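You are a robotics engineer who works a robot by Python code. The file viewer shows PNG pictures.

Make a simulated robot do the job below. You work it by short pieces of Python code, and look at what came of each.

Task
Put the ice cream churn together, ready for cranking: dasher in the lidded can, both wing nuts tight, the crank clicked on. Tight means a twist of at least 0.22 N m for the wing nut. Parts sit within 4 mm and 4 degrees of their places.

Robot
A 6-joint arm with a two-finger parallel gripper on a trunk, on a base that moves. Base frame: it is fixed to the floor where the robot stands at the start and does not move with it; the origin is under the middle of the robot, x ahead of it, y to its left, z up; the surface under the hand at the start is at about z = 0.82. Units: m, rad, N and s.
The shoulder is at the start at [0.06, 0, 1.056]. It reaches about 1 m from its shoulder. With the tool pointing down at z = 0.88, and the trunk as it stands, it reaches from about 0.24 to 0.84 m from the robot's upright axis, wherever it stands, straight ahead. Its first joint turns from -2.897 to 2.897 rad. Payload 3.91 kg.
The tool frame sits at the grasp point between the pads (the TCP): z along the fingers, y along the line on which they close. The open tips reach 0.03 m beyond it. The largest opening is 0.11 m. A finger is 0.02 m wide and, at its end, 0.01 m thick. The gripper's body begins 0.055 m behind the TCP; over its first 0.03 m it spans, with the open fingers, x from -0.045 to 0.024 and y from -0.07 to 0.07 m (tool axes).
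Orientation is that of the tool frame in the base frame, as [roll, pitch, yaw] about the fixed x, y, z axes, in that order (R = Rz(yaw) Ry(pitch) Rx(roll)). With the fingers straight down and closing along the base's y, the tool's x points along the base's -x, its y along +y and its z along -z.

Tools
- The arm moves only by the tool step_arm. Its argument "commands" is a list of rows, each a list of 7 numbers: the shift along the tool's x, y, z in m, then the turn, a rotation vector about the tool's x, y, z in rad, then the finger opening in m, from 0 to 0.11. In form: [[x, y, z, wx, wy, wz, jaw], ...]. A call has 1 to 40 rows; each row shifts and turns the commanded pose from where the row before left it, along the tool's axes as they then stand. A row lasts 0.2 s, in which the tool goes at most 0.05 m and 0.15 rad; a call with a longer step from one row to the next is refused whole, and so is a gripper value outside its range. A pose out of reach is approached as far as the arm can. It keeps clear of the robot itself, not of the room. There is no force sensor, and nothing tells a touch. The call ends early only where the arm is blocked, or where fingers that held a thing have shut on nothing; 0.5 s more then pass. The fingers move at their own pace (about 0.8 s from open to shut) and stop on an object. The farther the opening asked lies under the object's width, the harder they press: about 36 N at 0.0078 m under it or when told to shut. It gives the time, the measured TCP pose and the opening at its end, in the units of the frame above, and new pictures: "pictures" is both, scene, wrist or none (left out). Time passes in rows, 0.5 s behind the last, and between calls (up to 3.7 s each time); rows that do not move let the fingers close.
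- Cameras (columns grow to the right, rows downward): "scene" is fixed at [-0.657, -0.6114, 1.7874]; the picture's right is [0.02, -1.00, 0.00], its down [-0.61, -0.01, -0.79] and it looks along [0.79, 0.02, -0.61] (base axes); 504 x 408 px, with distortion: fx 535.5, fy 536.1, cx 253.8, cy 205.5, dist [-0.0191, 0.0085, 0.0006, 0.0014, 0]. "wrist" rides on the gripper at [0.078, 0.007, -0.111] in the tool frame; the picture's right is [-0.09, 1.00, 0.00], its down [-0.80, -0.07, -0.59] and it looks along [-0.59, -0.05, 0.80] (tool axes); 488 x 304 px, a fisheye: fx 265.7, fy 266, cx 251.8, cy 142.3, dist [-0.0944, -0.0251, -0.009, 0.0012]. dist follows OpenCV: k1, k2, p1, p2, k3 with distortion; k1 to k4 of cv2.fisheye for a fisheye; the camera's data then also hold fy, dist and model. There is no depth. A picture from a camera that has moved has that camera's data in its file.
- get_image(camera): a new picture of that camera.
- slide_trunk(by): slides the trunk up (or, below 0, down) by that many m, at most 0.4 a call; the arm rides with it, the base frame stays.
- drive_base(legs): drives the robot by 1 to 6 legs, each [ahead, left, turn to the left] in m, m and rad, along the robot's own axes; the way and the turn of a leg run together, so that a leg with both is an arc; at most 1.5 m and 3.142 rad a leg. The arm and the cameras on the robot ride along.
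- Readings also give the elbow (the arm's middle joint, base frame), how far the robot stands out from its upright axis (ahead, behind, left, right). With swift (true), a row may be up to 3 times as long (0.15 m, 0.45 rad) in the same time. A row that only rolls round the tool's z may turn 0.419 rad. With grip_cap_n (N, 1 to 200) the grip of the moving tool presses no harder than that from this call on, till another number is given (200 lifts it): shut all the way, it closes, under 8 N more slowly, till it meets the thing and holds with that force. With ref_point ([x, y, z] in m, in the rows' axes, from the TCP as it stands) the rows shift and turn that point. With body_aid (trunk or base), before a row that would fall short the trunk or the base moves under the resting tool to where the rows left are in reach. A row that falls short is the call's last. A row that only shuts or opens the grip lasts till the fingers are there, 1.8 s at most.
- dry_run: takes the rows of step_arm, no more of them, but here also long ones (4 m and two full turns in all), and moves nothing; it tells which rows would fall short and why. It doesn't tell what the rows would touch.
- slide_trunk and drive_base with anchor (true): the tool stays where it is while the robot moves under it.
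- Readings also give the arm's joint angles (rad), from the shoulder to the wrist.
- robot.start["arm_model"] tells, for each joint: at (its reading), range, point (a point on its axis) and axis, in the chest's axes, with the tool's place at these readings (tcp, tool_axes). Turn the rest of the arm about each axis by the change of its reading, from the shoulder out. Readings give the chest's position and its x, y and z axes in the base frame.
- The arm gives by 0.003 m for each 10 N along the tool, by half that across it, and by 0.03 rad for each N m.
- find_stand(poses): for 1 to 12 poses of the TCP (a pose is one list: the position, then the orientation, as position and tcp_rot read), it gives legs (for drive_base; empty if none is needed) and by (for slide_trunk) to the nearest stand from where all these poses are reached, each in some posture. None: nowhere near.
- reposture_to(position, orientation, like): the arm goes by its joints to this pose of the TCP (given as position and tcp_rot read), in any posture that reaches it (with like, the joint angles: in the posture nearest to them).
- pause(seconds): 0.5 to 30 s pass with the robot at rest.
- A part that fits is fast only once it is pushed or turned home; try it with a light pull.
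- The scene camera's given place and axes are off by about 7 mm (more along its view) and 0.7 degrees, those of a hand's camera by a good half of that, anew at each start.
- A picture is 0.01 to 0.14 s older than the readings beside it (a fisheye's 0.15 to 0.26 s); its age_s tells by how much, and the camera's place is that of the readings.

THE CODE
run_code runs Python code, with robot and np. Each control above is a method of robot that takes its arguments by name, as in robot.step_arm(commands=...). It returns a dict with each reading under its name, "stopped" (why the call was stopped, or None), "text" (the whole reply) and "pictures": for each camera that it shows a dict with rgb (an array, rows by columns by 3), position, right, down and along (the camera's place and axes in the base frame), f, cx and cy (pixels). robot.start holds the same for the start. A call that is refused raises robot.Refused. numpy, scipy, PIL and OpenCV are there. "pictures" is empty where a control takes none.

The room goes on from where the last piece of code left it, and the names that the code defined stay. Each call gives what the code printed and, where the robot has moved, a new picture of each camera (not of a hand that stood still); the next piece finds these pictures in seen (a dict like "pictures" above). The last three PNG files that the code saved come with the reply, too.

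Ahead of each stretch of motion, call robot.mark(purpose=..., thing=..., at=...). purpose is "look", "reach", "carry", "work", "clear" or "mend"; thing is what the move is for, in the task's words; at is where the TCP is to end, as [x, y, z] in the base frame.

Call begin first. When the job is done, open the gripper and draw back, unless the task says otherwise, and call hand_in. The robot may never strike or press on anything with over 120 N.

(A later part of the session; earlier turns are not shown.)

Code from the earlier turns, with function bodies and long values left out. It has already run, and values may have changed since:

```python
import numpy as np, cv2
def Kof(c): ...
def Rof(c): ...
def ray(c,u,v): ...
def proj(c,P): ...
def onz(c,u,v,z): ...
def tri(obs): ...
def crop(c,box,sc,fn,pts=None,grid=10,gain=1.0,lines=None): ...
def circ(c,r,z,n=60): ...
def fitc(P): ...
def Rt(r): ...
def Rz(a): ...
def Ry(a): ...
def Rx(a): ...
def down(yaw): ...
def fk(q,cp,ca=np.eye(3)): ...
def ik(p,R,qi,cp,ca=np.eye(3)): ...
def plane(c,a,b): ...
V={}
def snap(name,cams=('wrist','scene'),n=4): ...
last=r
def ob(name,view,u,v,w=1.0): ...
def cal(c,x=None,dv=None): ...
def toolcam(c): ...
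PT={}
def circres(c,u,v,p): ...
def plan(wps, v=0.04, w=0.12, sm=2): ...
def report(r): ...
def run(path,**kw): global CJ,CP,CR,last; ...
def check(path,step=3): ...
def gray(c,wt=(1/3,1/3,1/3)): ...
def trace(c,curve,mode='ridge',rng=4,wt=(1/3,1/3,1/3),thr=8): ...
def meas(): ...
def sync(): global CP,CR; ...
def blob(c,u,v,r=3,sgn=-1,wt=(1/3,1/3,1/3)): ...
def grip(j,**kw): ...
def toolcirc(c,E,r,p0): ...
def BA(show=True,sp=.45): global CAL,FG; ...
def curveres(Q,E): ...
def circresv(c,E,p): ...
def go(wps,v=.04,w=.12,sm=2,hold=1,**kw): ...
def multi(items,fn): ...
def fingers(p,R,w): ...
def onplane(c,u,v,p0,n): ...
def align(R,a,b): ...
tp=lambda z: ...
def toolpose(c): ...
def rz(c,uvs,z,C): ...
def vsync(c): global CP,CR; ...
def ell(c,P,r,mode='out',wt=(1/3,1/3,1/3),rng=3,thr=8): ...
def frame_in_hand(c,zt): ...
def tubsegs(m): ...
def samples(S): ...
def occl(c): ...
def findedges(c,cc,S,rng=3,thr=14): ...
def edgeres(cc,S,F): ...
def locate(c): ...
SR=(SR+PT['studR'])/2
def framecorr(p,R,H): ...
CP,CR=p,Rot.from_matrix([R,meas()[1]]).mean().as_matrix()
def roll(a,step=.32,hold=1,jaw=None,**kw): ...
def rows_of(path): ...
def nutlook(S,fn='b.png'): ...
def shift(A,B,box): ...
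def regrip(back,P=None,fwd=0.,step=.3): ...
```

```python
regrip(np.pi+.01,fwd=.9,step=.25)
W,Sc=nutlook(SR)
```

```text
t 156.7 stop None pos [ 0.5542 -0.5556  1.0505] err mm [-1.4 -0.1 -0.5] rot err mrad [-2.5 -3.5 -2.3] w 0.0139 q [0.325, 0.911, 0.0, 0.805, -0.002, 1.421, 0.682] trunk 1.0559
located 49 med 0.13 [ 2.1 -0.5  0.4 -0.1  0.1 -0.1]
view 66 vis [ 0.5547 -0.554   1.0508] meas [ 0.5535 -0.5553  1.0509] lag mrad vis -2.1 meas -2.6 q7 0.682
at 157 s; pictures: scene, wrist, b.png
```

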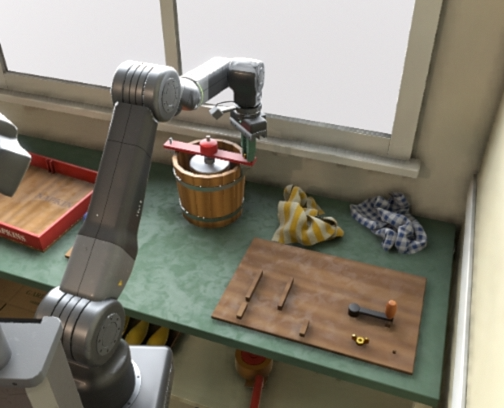

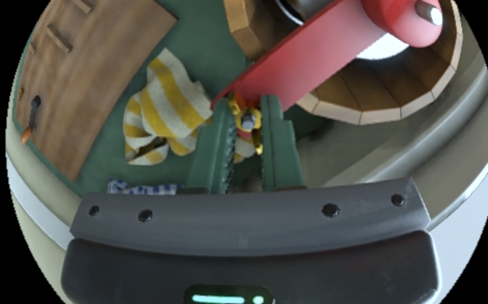

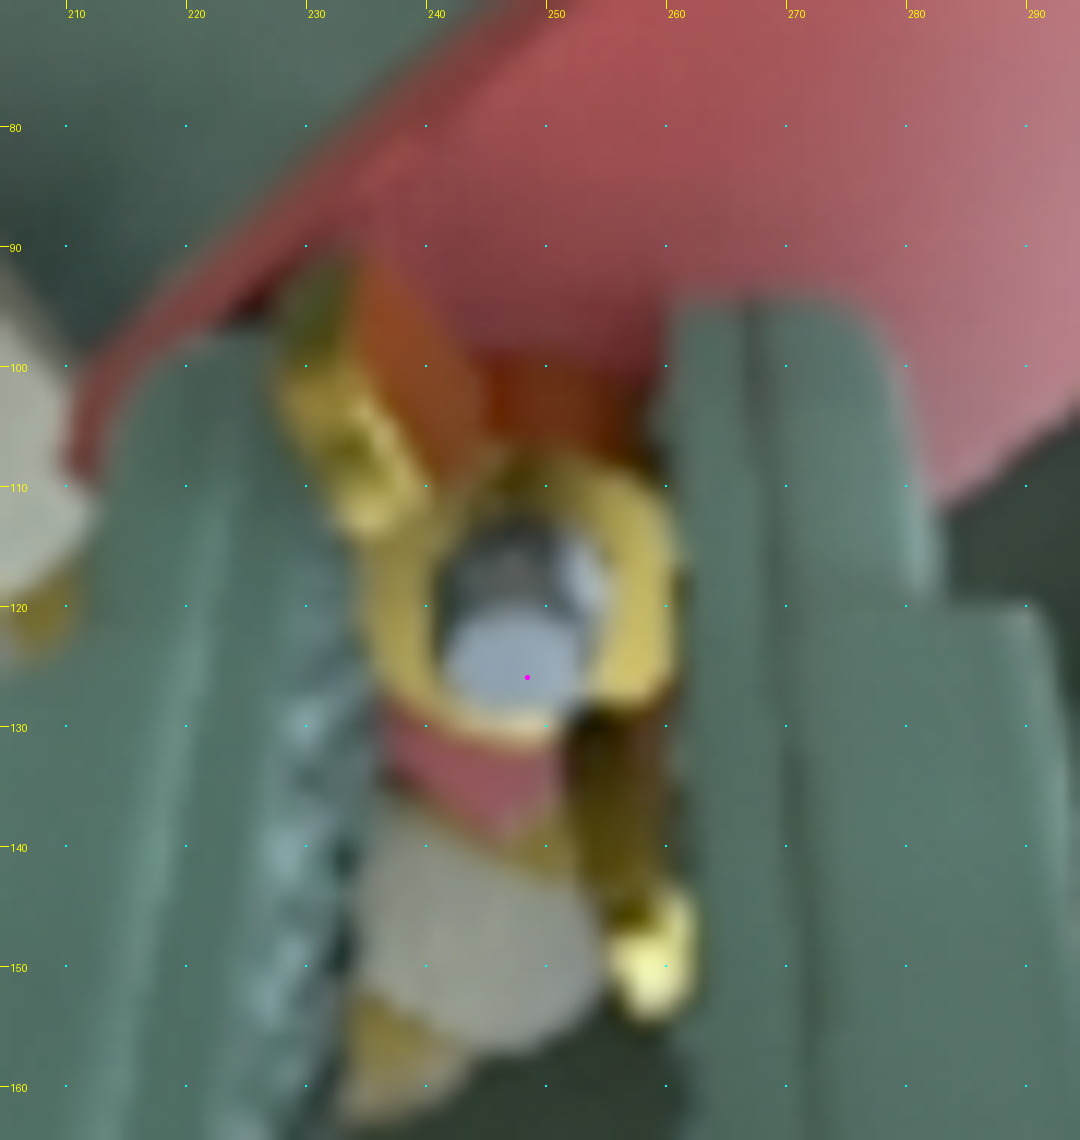

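```python
import inspect
W,Sc=nutlook(SR)
from PIL import Image
Image.fromarray(W['rgb']).resize((976,608),Image.LANCZOS).save('a.png')
Image.fromarray(Sc['rgb']).resize((1008,816),Image.LANCZOS).save('c.png')
print(list(V.keys())[-30:])
```

```text
located 49 med 0.13 [ 2.1 -0.5  0.4 -0.1  0.1 -0.1]
view 67 vis [ 0.5547 -0.554   1.0508] meas [ 0.5535 -0.5553  1.0509] lag mrad vis -2.1 meas -2.6 q7 0.682
['W53', 'S53', 'W54', 'S54', 'W55', 'S55', 'W56', 'S56', 'W57', 'S57', 'W58', 'S58', 'W59', 'S59', 'W60', 'S60', 'W61', 'S61', 'W62', 'S62', 'W63', 'S63', 'W64', 'S64', 'W65', 'S65', 'W66', 'S66', 'W67', 'S67']
at 157 s; pictures: b.png, a.png, c.png
```

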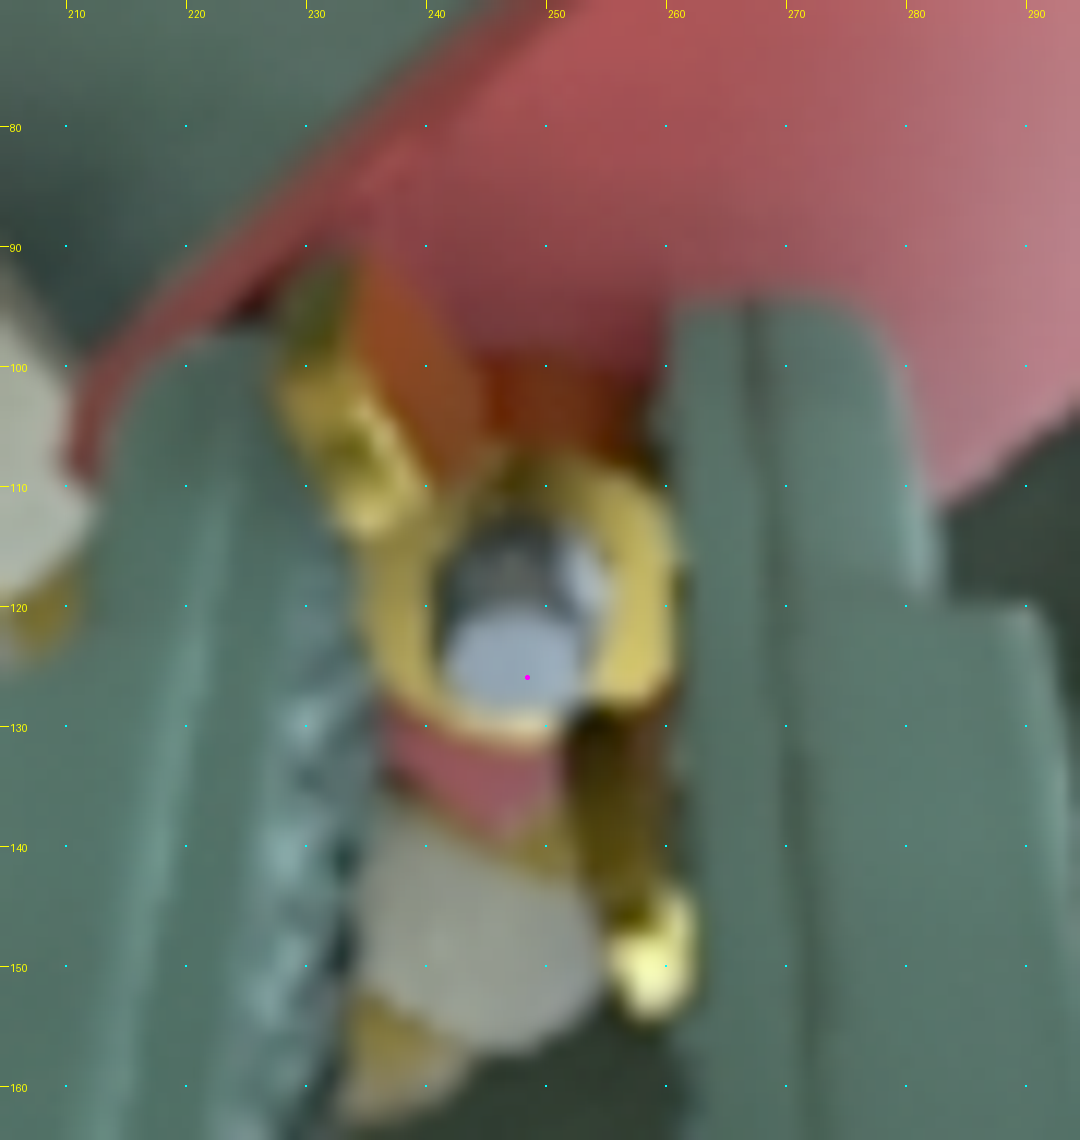

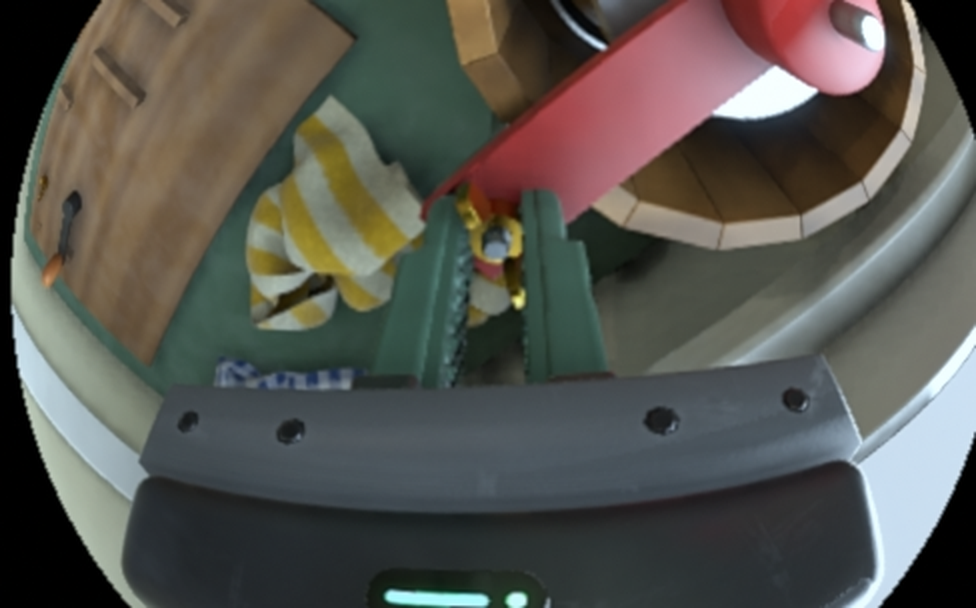

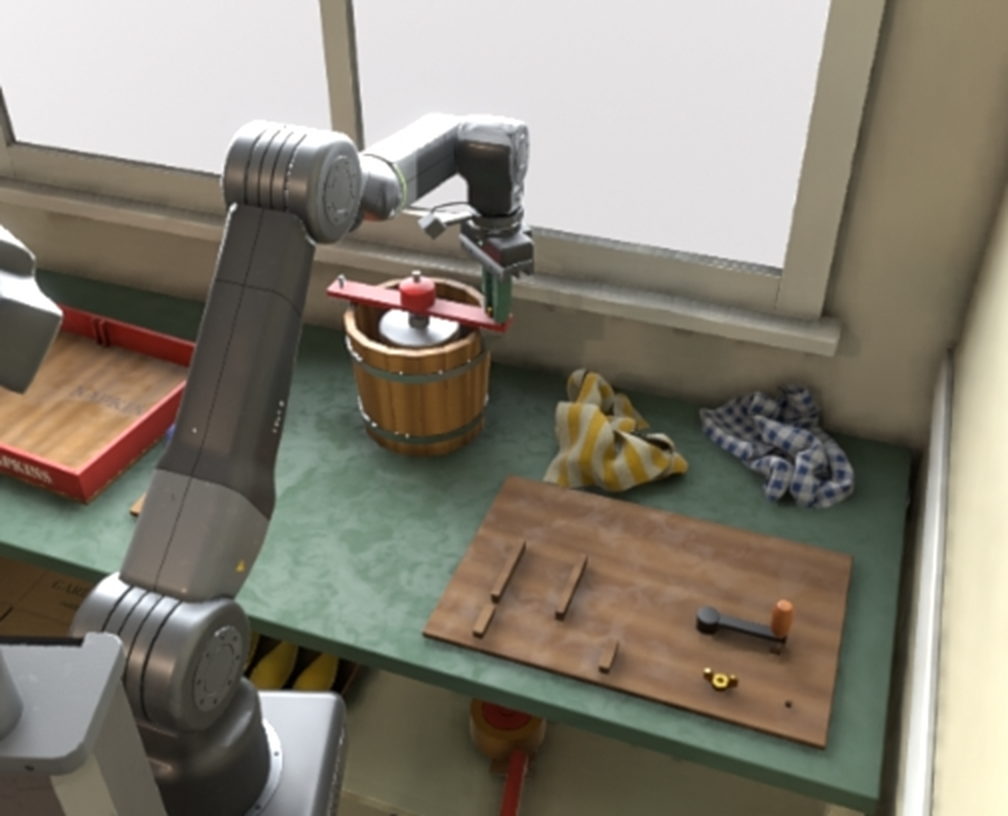

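```python
robot.mark(purpose='work',thing='wing nut',at=CP.tolist())
roll(.25,step=.09,hold=2)
W,Sc=nutlook(SR)
print(shift(V['S32'],Sc,(175,170,245,228)),shift(V['S32'],Sc,(160,134,185,156)))
```

```text
t 157.8 stop None pos [ 0.5543 -0.5556  1.0505] err mm [-1.3 -0.1 -0.5] rot err mrad [ 0.5 -4.7  4.7] w 0.0139 q [0.325, 0.911, 0.0, 0.806, 0.002, 1.419, 0.925] trunk 1.056
located 43 med 0.13 [ 0.7 -0.5 -0.1  0.2  0.5  0.1]
view 68 vis [ 0.5545 -0.5542  1.05  ] meas [ 0.5541 -0.5553  1.0504] lag mrad vis 2.4 meas 3.4 q7 0.925
(array([-0.0226,  0.0724], dtype=float32), 0.952) (array([ 0.3311, -0.025 ], dtype=float32), 0.985)
at 158 s; pictures: scene, wrist, b.png
```

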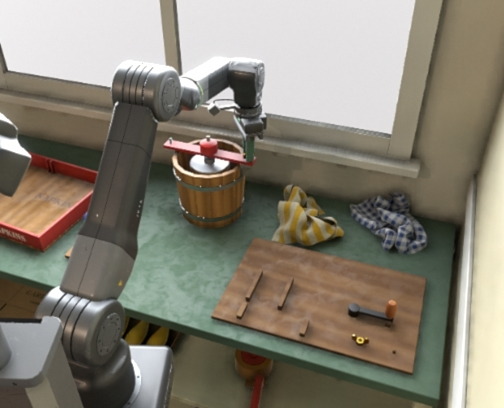

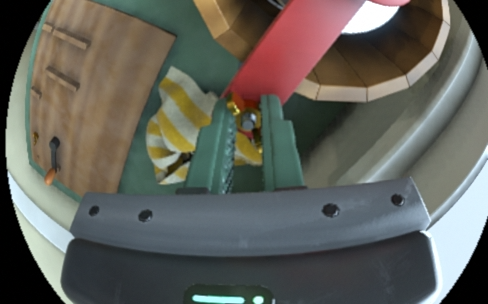

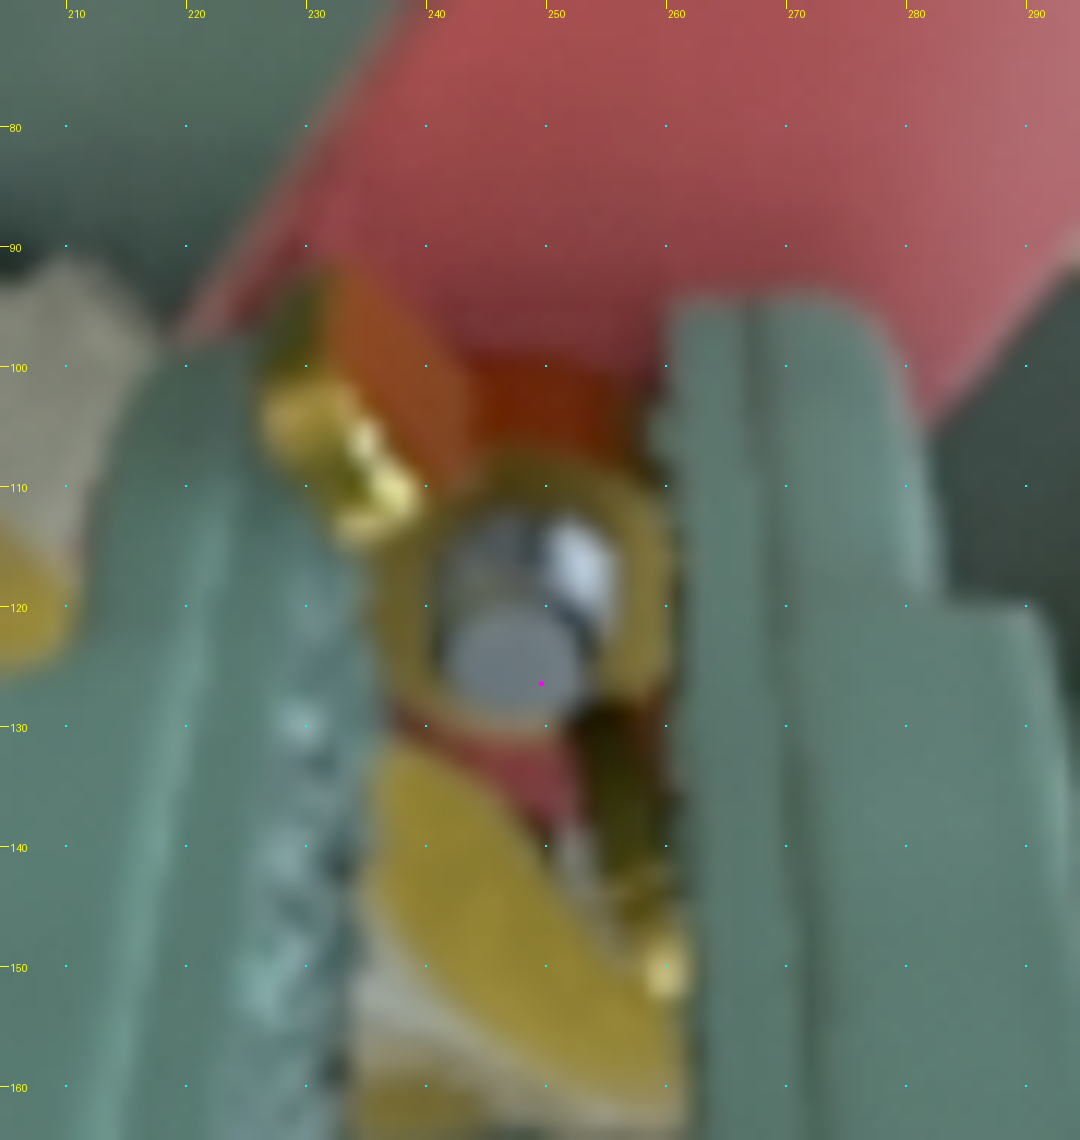

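```python
roll(.2,step=.07,hold=2)
W,Sc=nutlook(SR)
print(shift(V['S32'],Sc,(175,170,245,228)),shift(V['S32'],Sc,(160,134,185,156)))
```

```text
t 158.9 stop None pos [ 0.5544 -0.5558  1.0505] err mm [-1.2 -0.3 -0.5] rot err mrad [ 1.6 -4.4 11.7] w 0.0146 q [0.325, 0.911, 0.0, 0.803, 0.0, 1.422, 1.119] trunk 1.0559
located 36 med 0.22 [ 0.8 -1.5 -0.7  0.7  0.8  0.3]
view 69 vis [ 0.5551 -0.5544  1.0502] meas [ 0.5543 -0.556   1.0505] lag mrad vis 10.2 meas 10.4 q7 1.119
(array([-0.0209,  0.0855], dtype=float32), 0.952) (array([ 0.3299, -0.02  ], dtype=float32), 0.987)
at 159 s; pictures: scene, wrist, b.png
```

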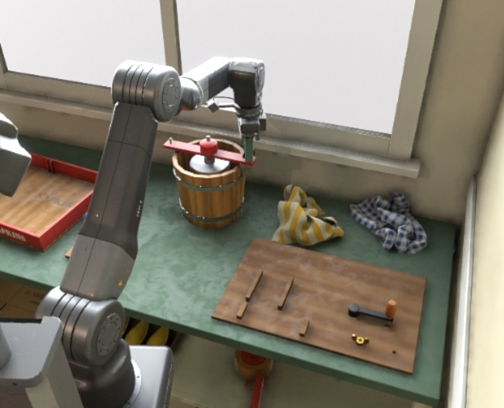

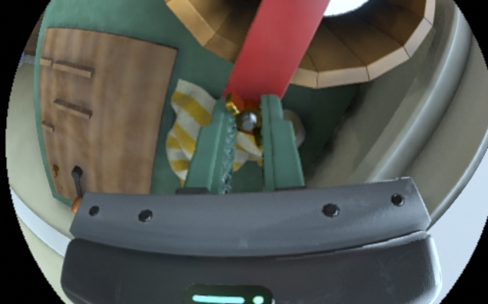

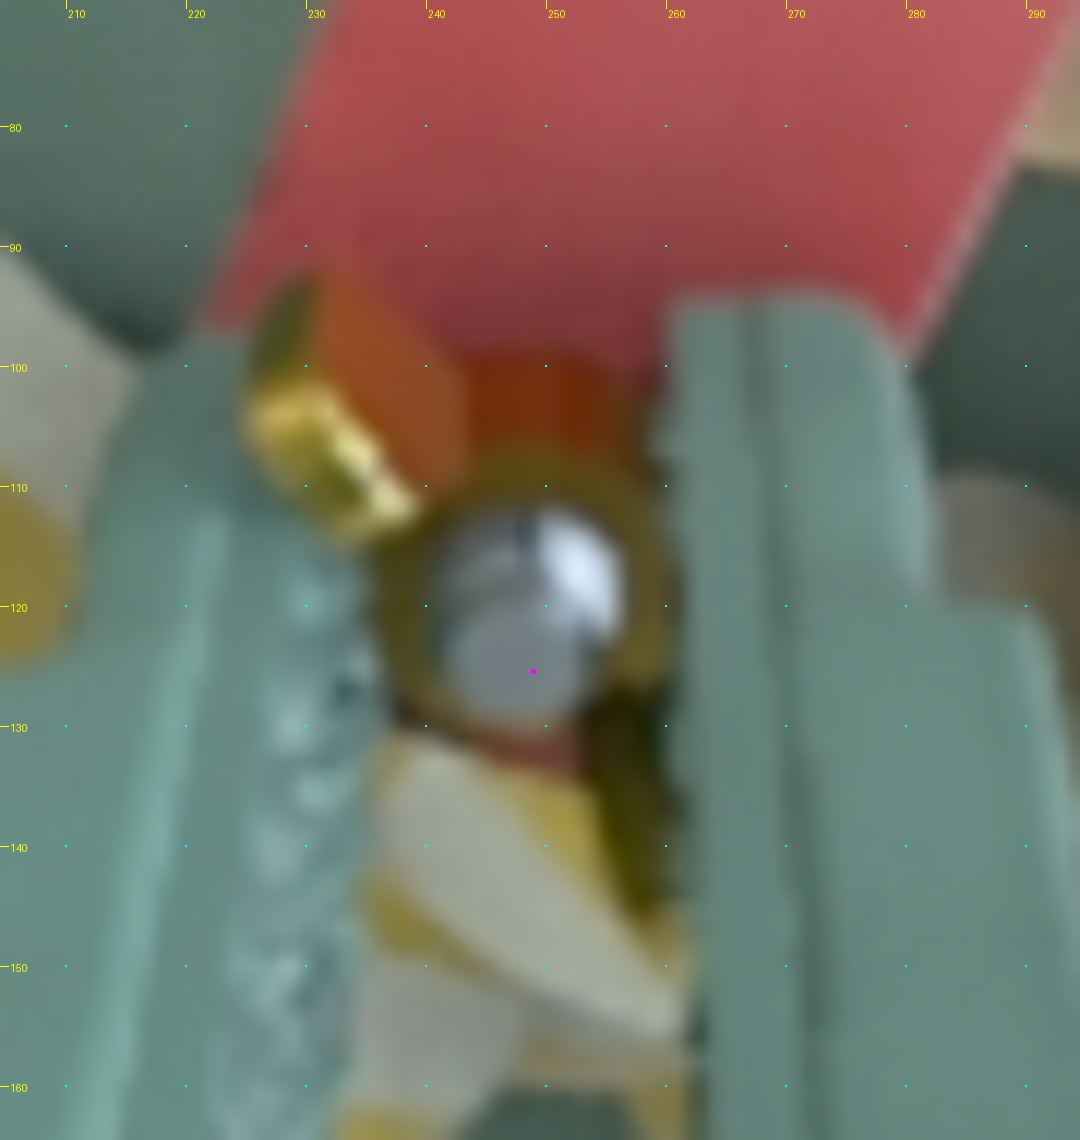

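```python
roll(.08,step=.04,hold=2)
W,Sc=nutlook(SR)
print(shift(V['S32'],Sc,(175,170,245,228)),shift(V['S32'],Sc,(160,134,185,156)))
```

```text
t 159.8 stop None pos [ 0.5544 -0.5559  1.0505] err mm [-1.2 -0.4 -0.5] rot err mrad [ 2.2 -4.5 11.7] w 0.0147 q [0.325, 0.913, 0.0, 0.803, 0.002, 1.422, 1.196] trunk 1.0559
located 35 med 0.26 [ 0.7 -0.  -0.3 -0.   0.7  0.5]
view 70 vis [ 0.5549 -0.5541  1.0508] meas [ 0.5543 -0.555   1.0505] lag mrad vis 11.5 meas 11.8 q7 1.196
(array([-0.0435,  0.0801], dtype=float32), 0.952) (array([ 0.3413, -0.0222], dtype=float32), 0.985)
at 160 s; pictures: scene, wrist, b.png
```

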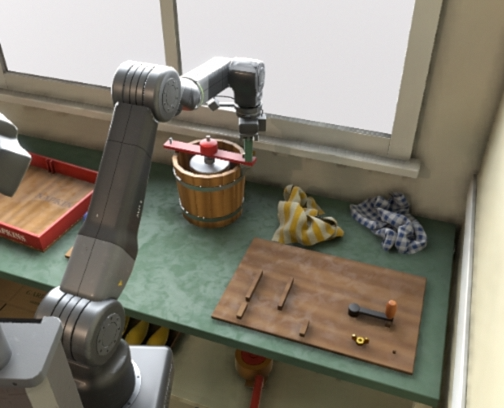

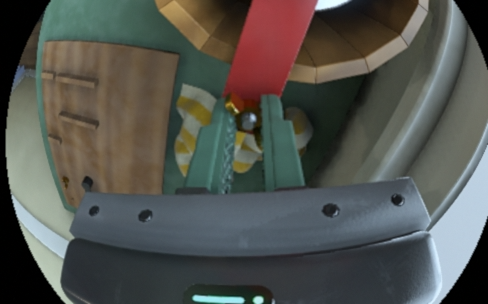

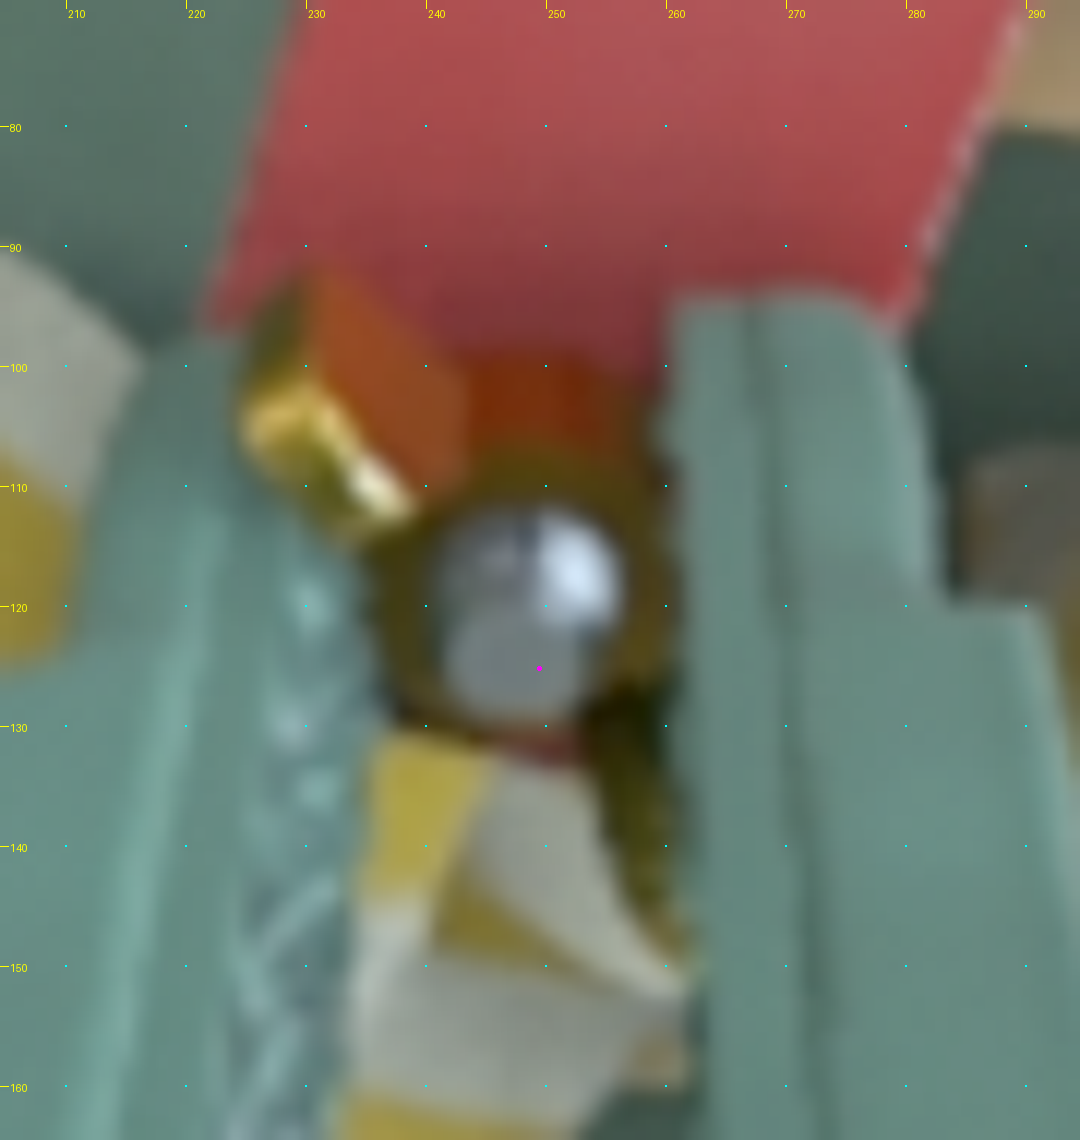

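```python
robot.mark(purpose='clear',thing='wing nut',at=[CP[0],CP[1],1.11])
grip(.04)
W,Sc=nutlook(SR)
# precise spring-back from the background
print(shift(V['W70'],W,(20,40,170,180)),shift(V['W70'],W,(300,5,420,80)))
print(shift(V['W69'],V['W70'],(30,50,110,140)))
```

```text
t 160.6 stop None pos [ 0.5546 -0.5558  1.0505] err mm [-1.  -0.3 -0.5] rot err mrad [ 1.1 -2.6 -3.3] w 0.0398 q [0.325, 0.913, 0.0, 0.801, 0.002, 1.426, 1.213] trunk 1.0559
located 36 med 0.29 [ 0.9 -1.4 -0.3  0.4  0.6  0.4]
view 71 vis [ 0.555  -0.554   1.0507] meas [ 0.5543 -0.5556  1.0509] lag mrad vis -5.6 meas -4.6 q7 1.213
(array([0.9045, 2.3224], dtype=float32), 0.964) (array([-1.7468, -0.9805], dtype=float32), 0.993)
(array([ 4.2206, 11.566 ], dtype=float32), 0.813)
at 161 s; pictures: scene, wrist, b.png
```

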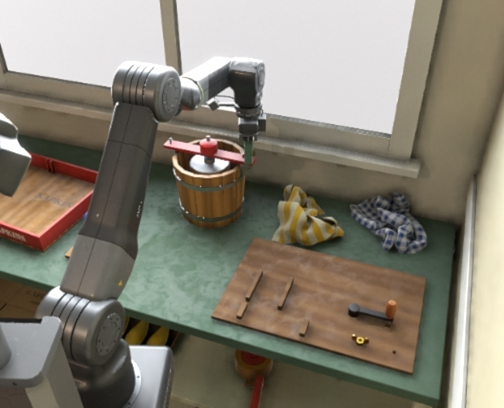

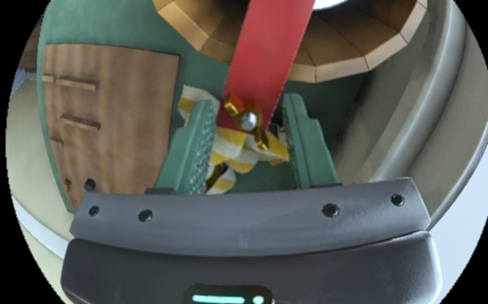

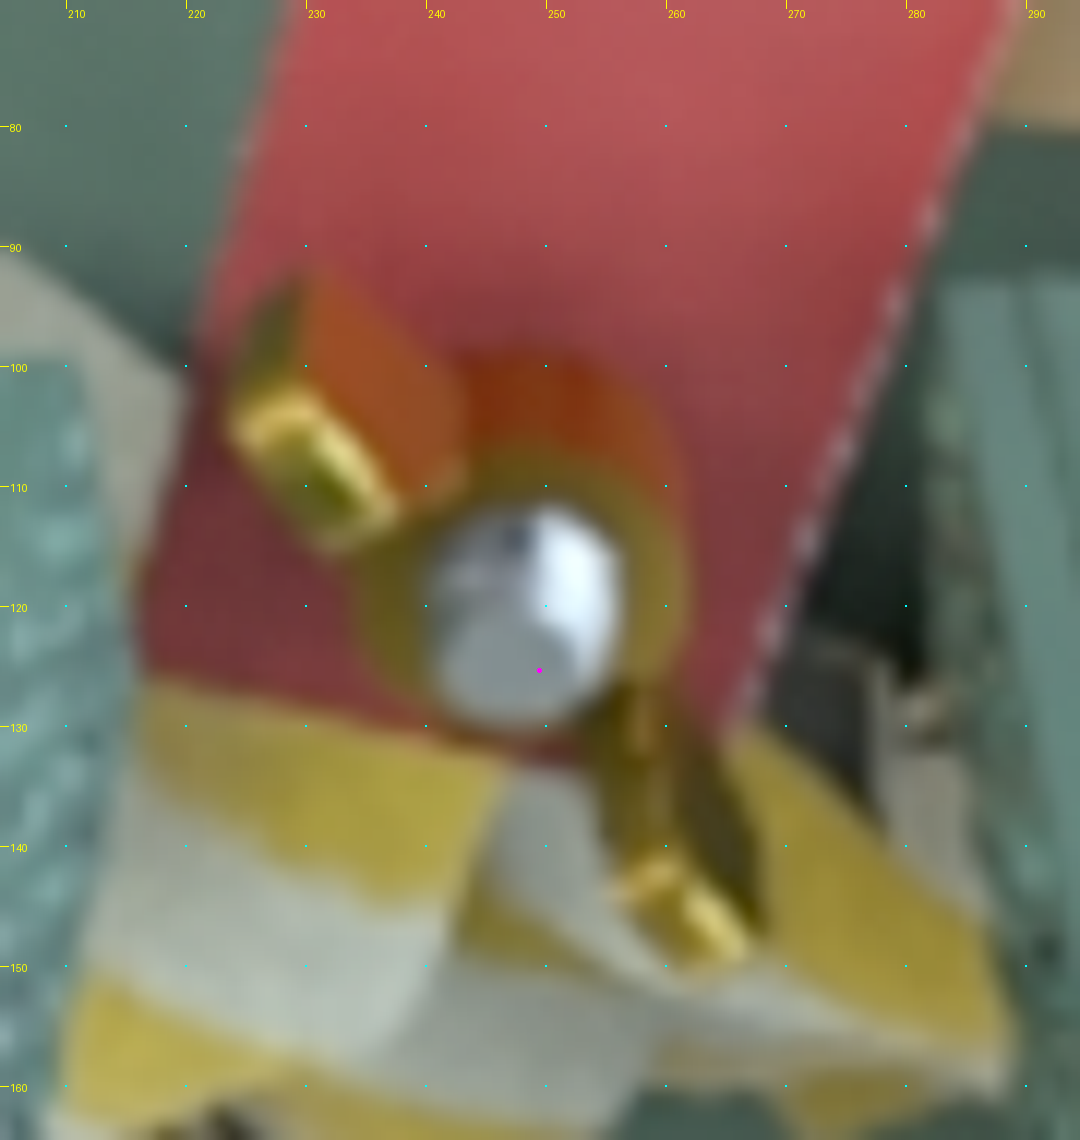

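```python
B=PT['nutB'];print(B)
RB=down(np.radians(71.4))
yaw0=-(last['joint angles'][0]+last['joint angles'][6])
wps=[([CP[0],CP[1],1.095],None,.04,.03),([B[0]+.04,B[1]+.025,.97],down(np.radians(55)),.036),([B[0],B[1],.90],RB,.036,.03)]
p=plan(wps,.045,.14,2);check(p+[p[-1]]*2)
```

```text
[ 0.1074 -0.815   0.8384]
0 [ 0.5556 -0.5555  1.0585] [0.33 0.91 0.   0.78 0.   1.45 1.2 ] 
3 [ 0.5231 -0.5741  1.0851] [0.37 0.84 0.   0.84 0.   1.46 0.96] 
6 [ 0.4571 -0.6121  1.0648] [0.47 0.77 0.   1.03 0.   1.34 0.46] 
9 [ 0.3911 -0.65    1.0446] [ 0.59  0.72  0.    1.18  0.    1.25 -0.06] 
12 [ 0.325  -0.6879  1.0244] [ 0.71  0.7   0.    1.28  0.    1.17 -0.59] 
15 [ 0.259  -0.7259  1.0042] [ 0.85  0.7   0.    1.34  0.    1.1  -1.12] 
18 [ 0.1929 -0.7638  0.984 ] [ 0.99  0.73  0.    1.36  0.    1.05 -1.67] 
21 [ 0.1347 -0.7979  0.9477] [ 1.11  0.8   0.    1.36  0.    0.99 -2.16] 
24 [ 0.1074 -0.815   0.9   ] [ 1.17  0.88  0.    1.35  0.    0.9  -2.42] 
26 [ 0.1074 -0.815   0.9   ] [ 1.17  0.88  0.    1.35  0.    0.9  -2.42] 
max joint step 0.18168462406778052 rows 27
every row is in reach
at 161 s; pictures: scene, wrist
```

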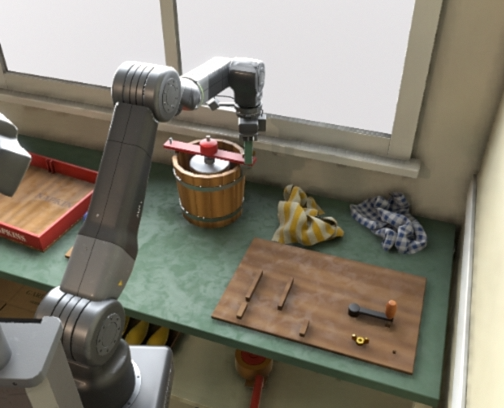

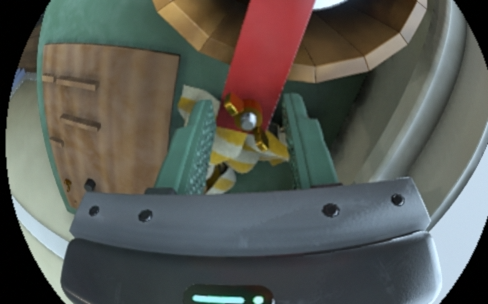

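```python
wps[0]=([CP[0],CP[1],1.11],None,.04,.03)
robot.mark(purpose='reach',thing='wing nut',at=[B[0],B[1],.86])
go(wps,.045,.14,2,hold=2)
W,Sc=snap('72')
crop(cal(W),(200,20,300,120),10,'a.png',pts=[B],gain=1.4)
print(toolpose(W))
print(shift(V['S32'],Sc,(175,170,245,228)),shift(V['S32'],Sc,(160,134,185,156)))
```

```text
t 167.0 stop None pos [ 0.1066 -0.8134  0.9008] err mm [-0.8  1.6  0.8] rot err mrad [-2.1 -3.1 -1.6] w 0.0365 q [1.166, 0.874, 0.0, 1.368, 0.003, 0.892, -2.412] trunk 1.0554
(array([ 0.1074, -0.8142,  0.9001]), array([[-0.3208, -0.9471,  0.0044],
       [-0.9471,  0.3208, -0.0015],
       [ 0.0001, -0.0046, -1.    ]]))
(array([-0.8886,  0.6032], dtype=float32), 0.287) (array([ 0.3051, -0.0072], dtype=float32), 0.987)
at 167 s; pictures: scene, wrist, a.png
```

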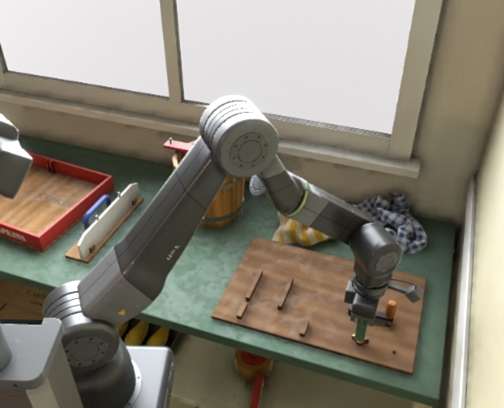

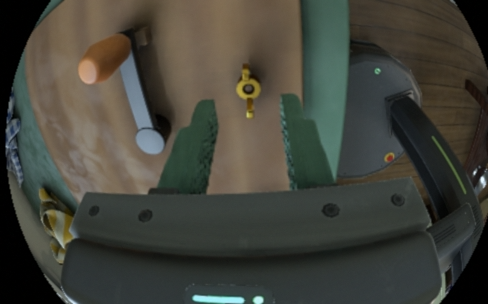

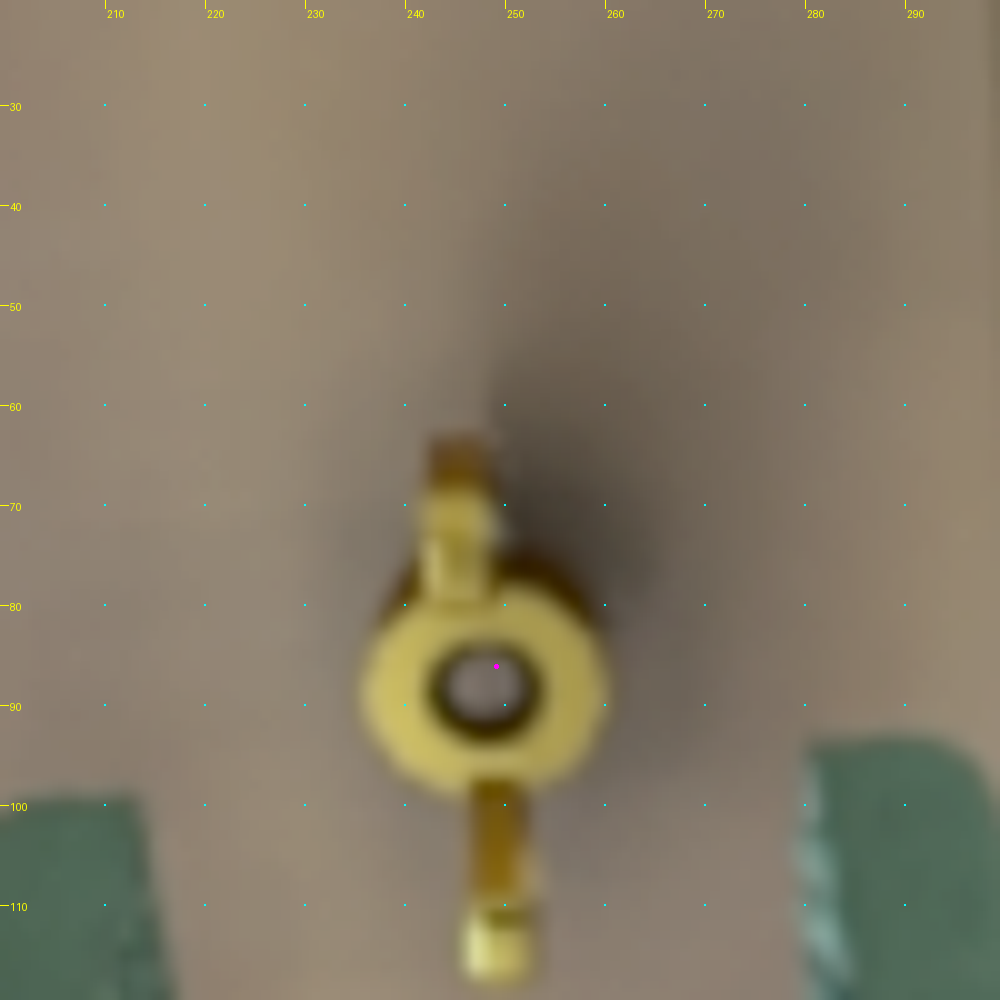

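```python
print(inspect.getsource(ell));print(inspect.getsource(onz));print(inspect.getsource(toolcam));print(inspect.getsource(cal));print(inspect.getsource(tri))
c=cal(W)
for z in(.838,.840,.842): print(z,onz(c,[248.1,88.4],z))
for k,v in V.items():
    if k[0]=='W' and 'p' in v: print(k,np.round(v['p'],4),v['w'],round(np.degrees(np.arctan2(-v['R'][1,0],-v['R'][0,0]))))
print(PT)
```

```text
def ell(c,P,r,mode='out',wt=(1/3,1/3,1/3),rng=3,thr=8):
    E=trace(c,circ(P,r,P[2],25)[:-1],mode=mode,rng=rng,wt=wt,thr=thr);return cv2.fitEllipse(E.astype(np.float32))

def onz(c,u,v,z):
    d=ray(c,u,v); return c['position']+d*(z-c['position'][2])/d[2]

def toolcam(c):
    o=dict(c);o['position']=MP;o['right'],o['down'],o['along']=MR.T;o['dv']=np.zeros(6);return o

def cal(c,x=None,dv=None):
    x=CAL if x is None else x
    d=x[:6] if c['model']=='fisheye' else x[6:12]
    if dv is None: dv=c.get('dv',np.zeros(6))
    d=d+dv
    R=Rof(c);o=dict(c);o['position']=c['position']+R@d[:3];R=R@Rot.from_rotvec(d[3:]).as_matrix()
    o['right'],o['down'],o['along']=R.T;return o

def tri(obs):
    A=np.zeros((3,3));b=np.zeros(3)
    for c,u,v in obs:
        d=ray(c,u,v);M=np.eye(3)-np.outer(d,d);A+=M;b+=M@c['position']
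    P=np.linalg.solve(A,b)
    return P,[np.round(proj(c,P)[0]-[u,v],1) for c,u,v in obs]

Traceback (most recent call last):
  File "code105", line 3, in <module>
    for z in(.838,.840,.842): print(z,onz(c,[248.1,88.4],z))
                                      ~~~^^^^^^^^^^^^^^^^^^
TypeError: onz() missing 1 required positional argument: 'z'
at 167 s; pictures: none, as the robot has not moved
```

```python
for z in(.838,.840,.842): print(z,onz(c,248.1,88.4,z))
for k,v in V.items():
    if k[0]=='W' and 'p' in v: print(k,np.round(v['p'],4),v['w'],round(np.degrees(np.arctan2(-v['R'][1,0],-v['R'][0,0]))))
print(PT)
```

```text
0.838 [ 0.1088 -0.8135  0.838 ]
0.84 [ 0.1084 -0.8143  0.84  ]
0.842 [ 0.108  -0.8151  0.842 ]
W1 [ 0.076  -0.6563  1.1827] 0.1101 0
W0 [ 0.1866 -0.3741  1.182 ] 0.11 0
W2 [ 0.3763 -0.6278  1.0702] 0.1101 -18
W3 [ 0.3745 -0.6302  0.9693] 0.1101 -18
W4 [ 0.3746 -0.6301  0.9693] 0.1027 -18
W5 [ 0.4856 -0.5354  1.1954] 0.1027 -18
W6 [ 0.5936 -0.4442  1.1742] 0.1027 -17
W7 [ 0.5947 -0.4464  0.9794] 0.1027 -17
W8 [ 0.5912 -0.4459  0.9768] 0.1027 -18
W9 [ 0.5913 -0.4438  0.9754] 0.1098 -18
W10 [ 0.22   -0.7303  0.9168] 0.0449 -108
W11 [ 0.2244 -0.7112  0.8619] 0.0311 -108
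W12 [ 0.2241 -0.7111  0.8616] 0.009 -109
W13 [ 0.5853 -0.4381  1.1844] 0.0089 -49
W14 [ 0.5846 -0.4357  1.0252] 0.0089 -49
W15 [ 0.584  -0.4338  1.0131] 0.0089 -50
W16 [ 0.5843 -0.4342  1.0134] 0.0348 -50
W17 [ 0.2875 -0.9033  0.9303] 0.0608 -50
W18 [ 0.2866 -0.9018  0.8788] 0.0279 -50
W19 [ 0.5483 -0.5348  1.1146] 0.0279 -24
W20 [ 0.6014 -0.4579  1.0795] 0.0279 -24
W21 [ 0.6016 -0.4564  1.0544] 0.0279 -24
W22 [ 0.5929 -0.4458  1.0371] 0.0279 -24
W23 [ 0.5919 -0.4462  1.0183] 0.0278 -24
W24 [ 0.5924 -0.4467  1.018 ] 0.0276 -24
W25 [ 0.5929 -0.4453  1.0187] 0.0502 -24
W26 [ 0.1648 -0.6229  0.952 ] 0.0802 -18
W27 [ 0.1666 -0.6229  0.8852] 0.0479 -18
W28 [ 0.5947 -0.446   1.1367] 0.0479 -19
W29 [ 0.5956 -0.4458  1.0854] 0.0479 -19
W30 [ 0.5956 -0.4458  1.0681] 0.0479 -19
W31 [ 0.5954 -0.4466  1.0531] 0.0479 -19
W32 [ 0.5958 -0.4464  1.053 ] 0.0697 -19
W33 [ 0.325  -0.7186  0.9009] 0.0397 -42
W34 [ 0.3244 -0.7169  0.8599] 0.0317 -44
W35 [ 0.3251 -0.718   0.8604] 0.0148 -44
W36 [ 0.5563 -0.5555  1.1048] 0.0148 146
W37 [ 0.5552 -0.5547  1.07  ] 0.0148 147
W38 [ 0.5558 -0.5544  1.0544] 0.0148 147
W39 [ 0.5557 -0.5543  1.0544] 0.0148 147
W40 [ 0.5563 -0.5542  1.054 ] 0.0151 55
W41 [ 0.5557 -0.5562  1.0542] 0.0151 -65
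W42 [ 0.5557 -0.5561  1.0541] 0.0151 -86
W43 [ 0.556  -0.5542  1.0525] 0.0151 173
W44 [ 0.5565 -0.5541  1.0515] 0.03 -4
W45 [ 0.556  -0.5545  1.0507] 0.0149 -73
W46 [ 0.5576 -0.5543  1.0503] 0.0149 -125
W47 [ 0.5559 -0.5544  1.0503] 0.0149 174
W48 [ 0.5557 -0.5544  1.0504] 0.0149 173
W49 [ 0.5548 -0.5558  1.0537] 0.015 -56
W50 [ 0.5549 -0.5558  1.0523] 0.015 -122
W51 [ 0.5553 -0.5555  1.0521] 0.015 173
W52 [ 0.5551 -0.5559  1.0517] 0.0149 -52
W53 [ 0.5553 -0.5559  1.0515] 0.0149 -97
W54 [ 0.5554 -0.556   1.0513] 0.0149 -143
W55 [ 0.5555 -0.5561  1.0512] 0.0149 173
W56 [ 0.5552 -0.556   1.0513] 0.015 -52
W57 [ 0.554  -0.5554  1.0516] 0.015 -98
W58 [ 0.554  -0.5555  1.0515] 0.015 -143
W59 [ 0.554  -0.5555  1.0513] 0.015 173
W60 [ 0.5539 -0.5543  1.0534] 0.015 -47
W61 [ 0.5558 -0.5557  1.0522] 0.015 -117
W62 [ 0.556  -0.5556  1.0535] 0.015 173
W63 [ 0.5548 -0.5549  1.0509] 0.0149 -64
W64 [ 0.5545 -0.5548  1.0507] 0.0149 -126
W65 [ 0.5545 -0.5546  1.0505] 0.0149 173
W66 [ 0.5542 -0.5556  1.0505] 0.0139 -58
W67 [ 0.5542 -0.5556  1.0505] 0.0139 -58
W68 [ 0.5543 -0.5556  1.0505] 0.0139 -72
W69 [ 0.5544 -0.5558  1.0505] 0.0146 -83
W70 [ 0.5544 -0.5559  1.0505] 0.0147 -87
W71 [ 0.5546 -0.5558  1.0505] 0.0398 -88
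W72 [ 0.1066 -0.8134  0.9008] 0.0365 71
{'holeL': array([ 0.2011, -0.5136,  0.8512]), 'holeR': array([ 0.129 , -0.7337,  0.8512]), 'post': array([ 0.1648, -0.6234,  0.8979]), 'dtip': array([ 0.2794, -0.5449,  0.8534]), 'dtop': array([ 0.2181, -0.7311,  0.8537]), 'lidhole': array([ 0.2863, -0.902 ,  0.8597]), 'nutA': array([ 0.3239, -0.7175,  0.8411]), 'nutB': array([ 0.1074, -0.815 ,  0.8384]), 'bNL': array([ 0.1757, -0.4813,  0.8282]), 'bNR': array([ 0.0332, -0.9162,  0.8281]), 'bFR': array([ 0.3155, -1.01  ,  0.8282]), 'hub': array([ 0.1921, -0.8108,  0.8501]), 'dc1': array([ 0.2803, -0.6868,  0.8571]), 'dc2': array([ 0.1939, -0.6585,  0.856 ]), 'studL': array([ 0.6298, -0.3357,  1.0361]), 'studR': array([ 0.5564, -0.5554,  1.036 ]), 'baseL': array([ 0.6298, -0.3356,  1.0099]), 'baseR': array([ 0.5564, -0.5554,  1.0101]), 'eLni': array([ 0.6088, -0.3498,  1.0097]), 'eLno': array([ 0.6193, -0.3177,  1.0099]), 'eLfi': array([ 0.6381, -0.3596,  1.01  ]), 'eRni': array([ 0.5477, -0.531 ,  1.0099]), 'eRno': array([ 0.5368, -0.5629,  1.0099]), 'eRfi': array([ 0.5771, -0.5409,  1.01  ]), 'eRfo': array([ 0.5678, -0.5731,  1.0099]), 'dtop1': array([ 0.601 , -0.4571,  1.0336])}
at 167 s; pictures: none, as the robot has not moved
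```

```python
go([(CP+[.0008,0,-.0402],None,.03,.02)],hold=1)
W,Sc=snap('73')
multi([(toolcam(W),(205,70,295,165),7,dict(pts=[[0,0,.019]],gain=1.4)),(toolcam(V['W34']),(205,70,295,165),7,dict(pts=[[0,0,.019]],gain=1.4))],'a.png')
print(toolpose(W))
```

```text
t 168.4 stop None pos [ 0.1074 -0.8138  0.8592] err mm [-0.8  1.2 -0.6] rot err mrad [-2.1 -3.1 -1.6] w 0.0318 q [1.162, 0.946, 0.0, 1.374, 0.003, 0.817, -2.409] trunk 1.0555
(array([ 0.1086, -0.815 ,  0.8599]), array([[-0.3204, -0.9473,  0.0035],
       [-0.9473,  0.3204, -0.0007],
       [-0.0005, -0.0035, -1.    ]]))
at 168 s; pictures: scene, wrist, a.png
```

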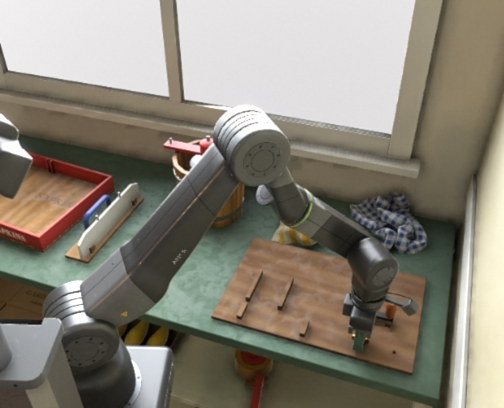

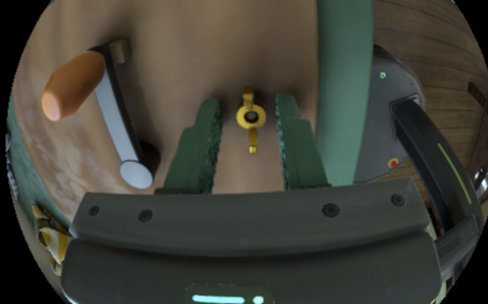

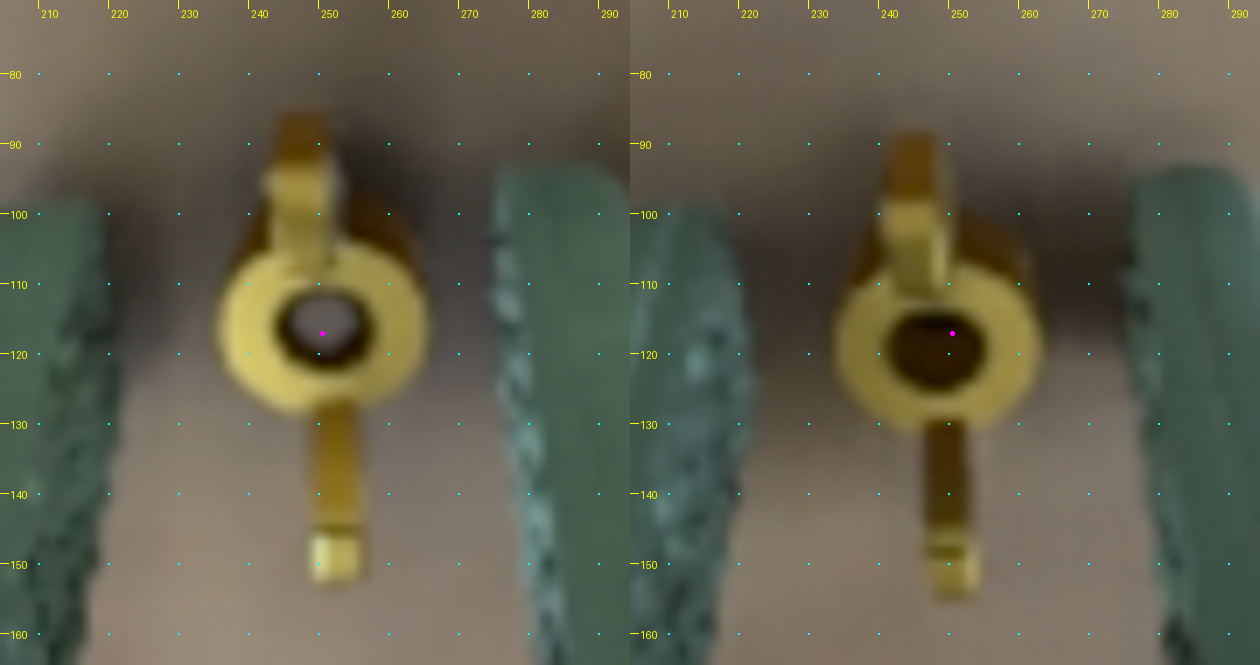

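```python
P=CP+CR@np.array([.0005,.001,0])
run([(P,CR,.004),(P,CR,.004),(P,CR,.004),(P,CR,.004),(P,CR,.004)])
W,Sc=snap('74')
multi([(toolcam(W),(205,70,295,165),7,dict(pts=[[0,0,.019]],gain=1.4)),(toolcam(V['W35']),(205,70,295,165),7,dict(pts=[[0,0,.019]],gain=1.4))],'a.png')
print(toolpose(W))
```

```text
t 169.9 stop None pos [ 0.1086 -0.8137  0.8603] err mm [1.5 1.4 0.5] rot err mrad [-0.8 -2.5 -1.6] w 0.015 q [1.164, 0.946, 0.0, 1.372, 0.0, 0.82, -2.409] trunk 1.0554
(array([ 0.1083, -0.8161,  0.861 ]), array([[-0.3206, -0.9472,  0.0003],
       [-0.9472,  0.3206,  0.001 ],
       [-0.001 ,  0.0001, -1.    ]]))
at 170 s; pictures: scene, wrist, a.png
```

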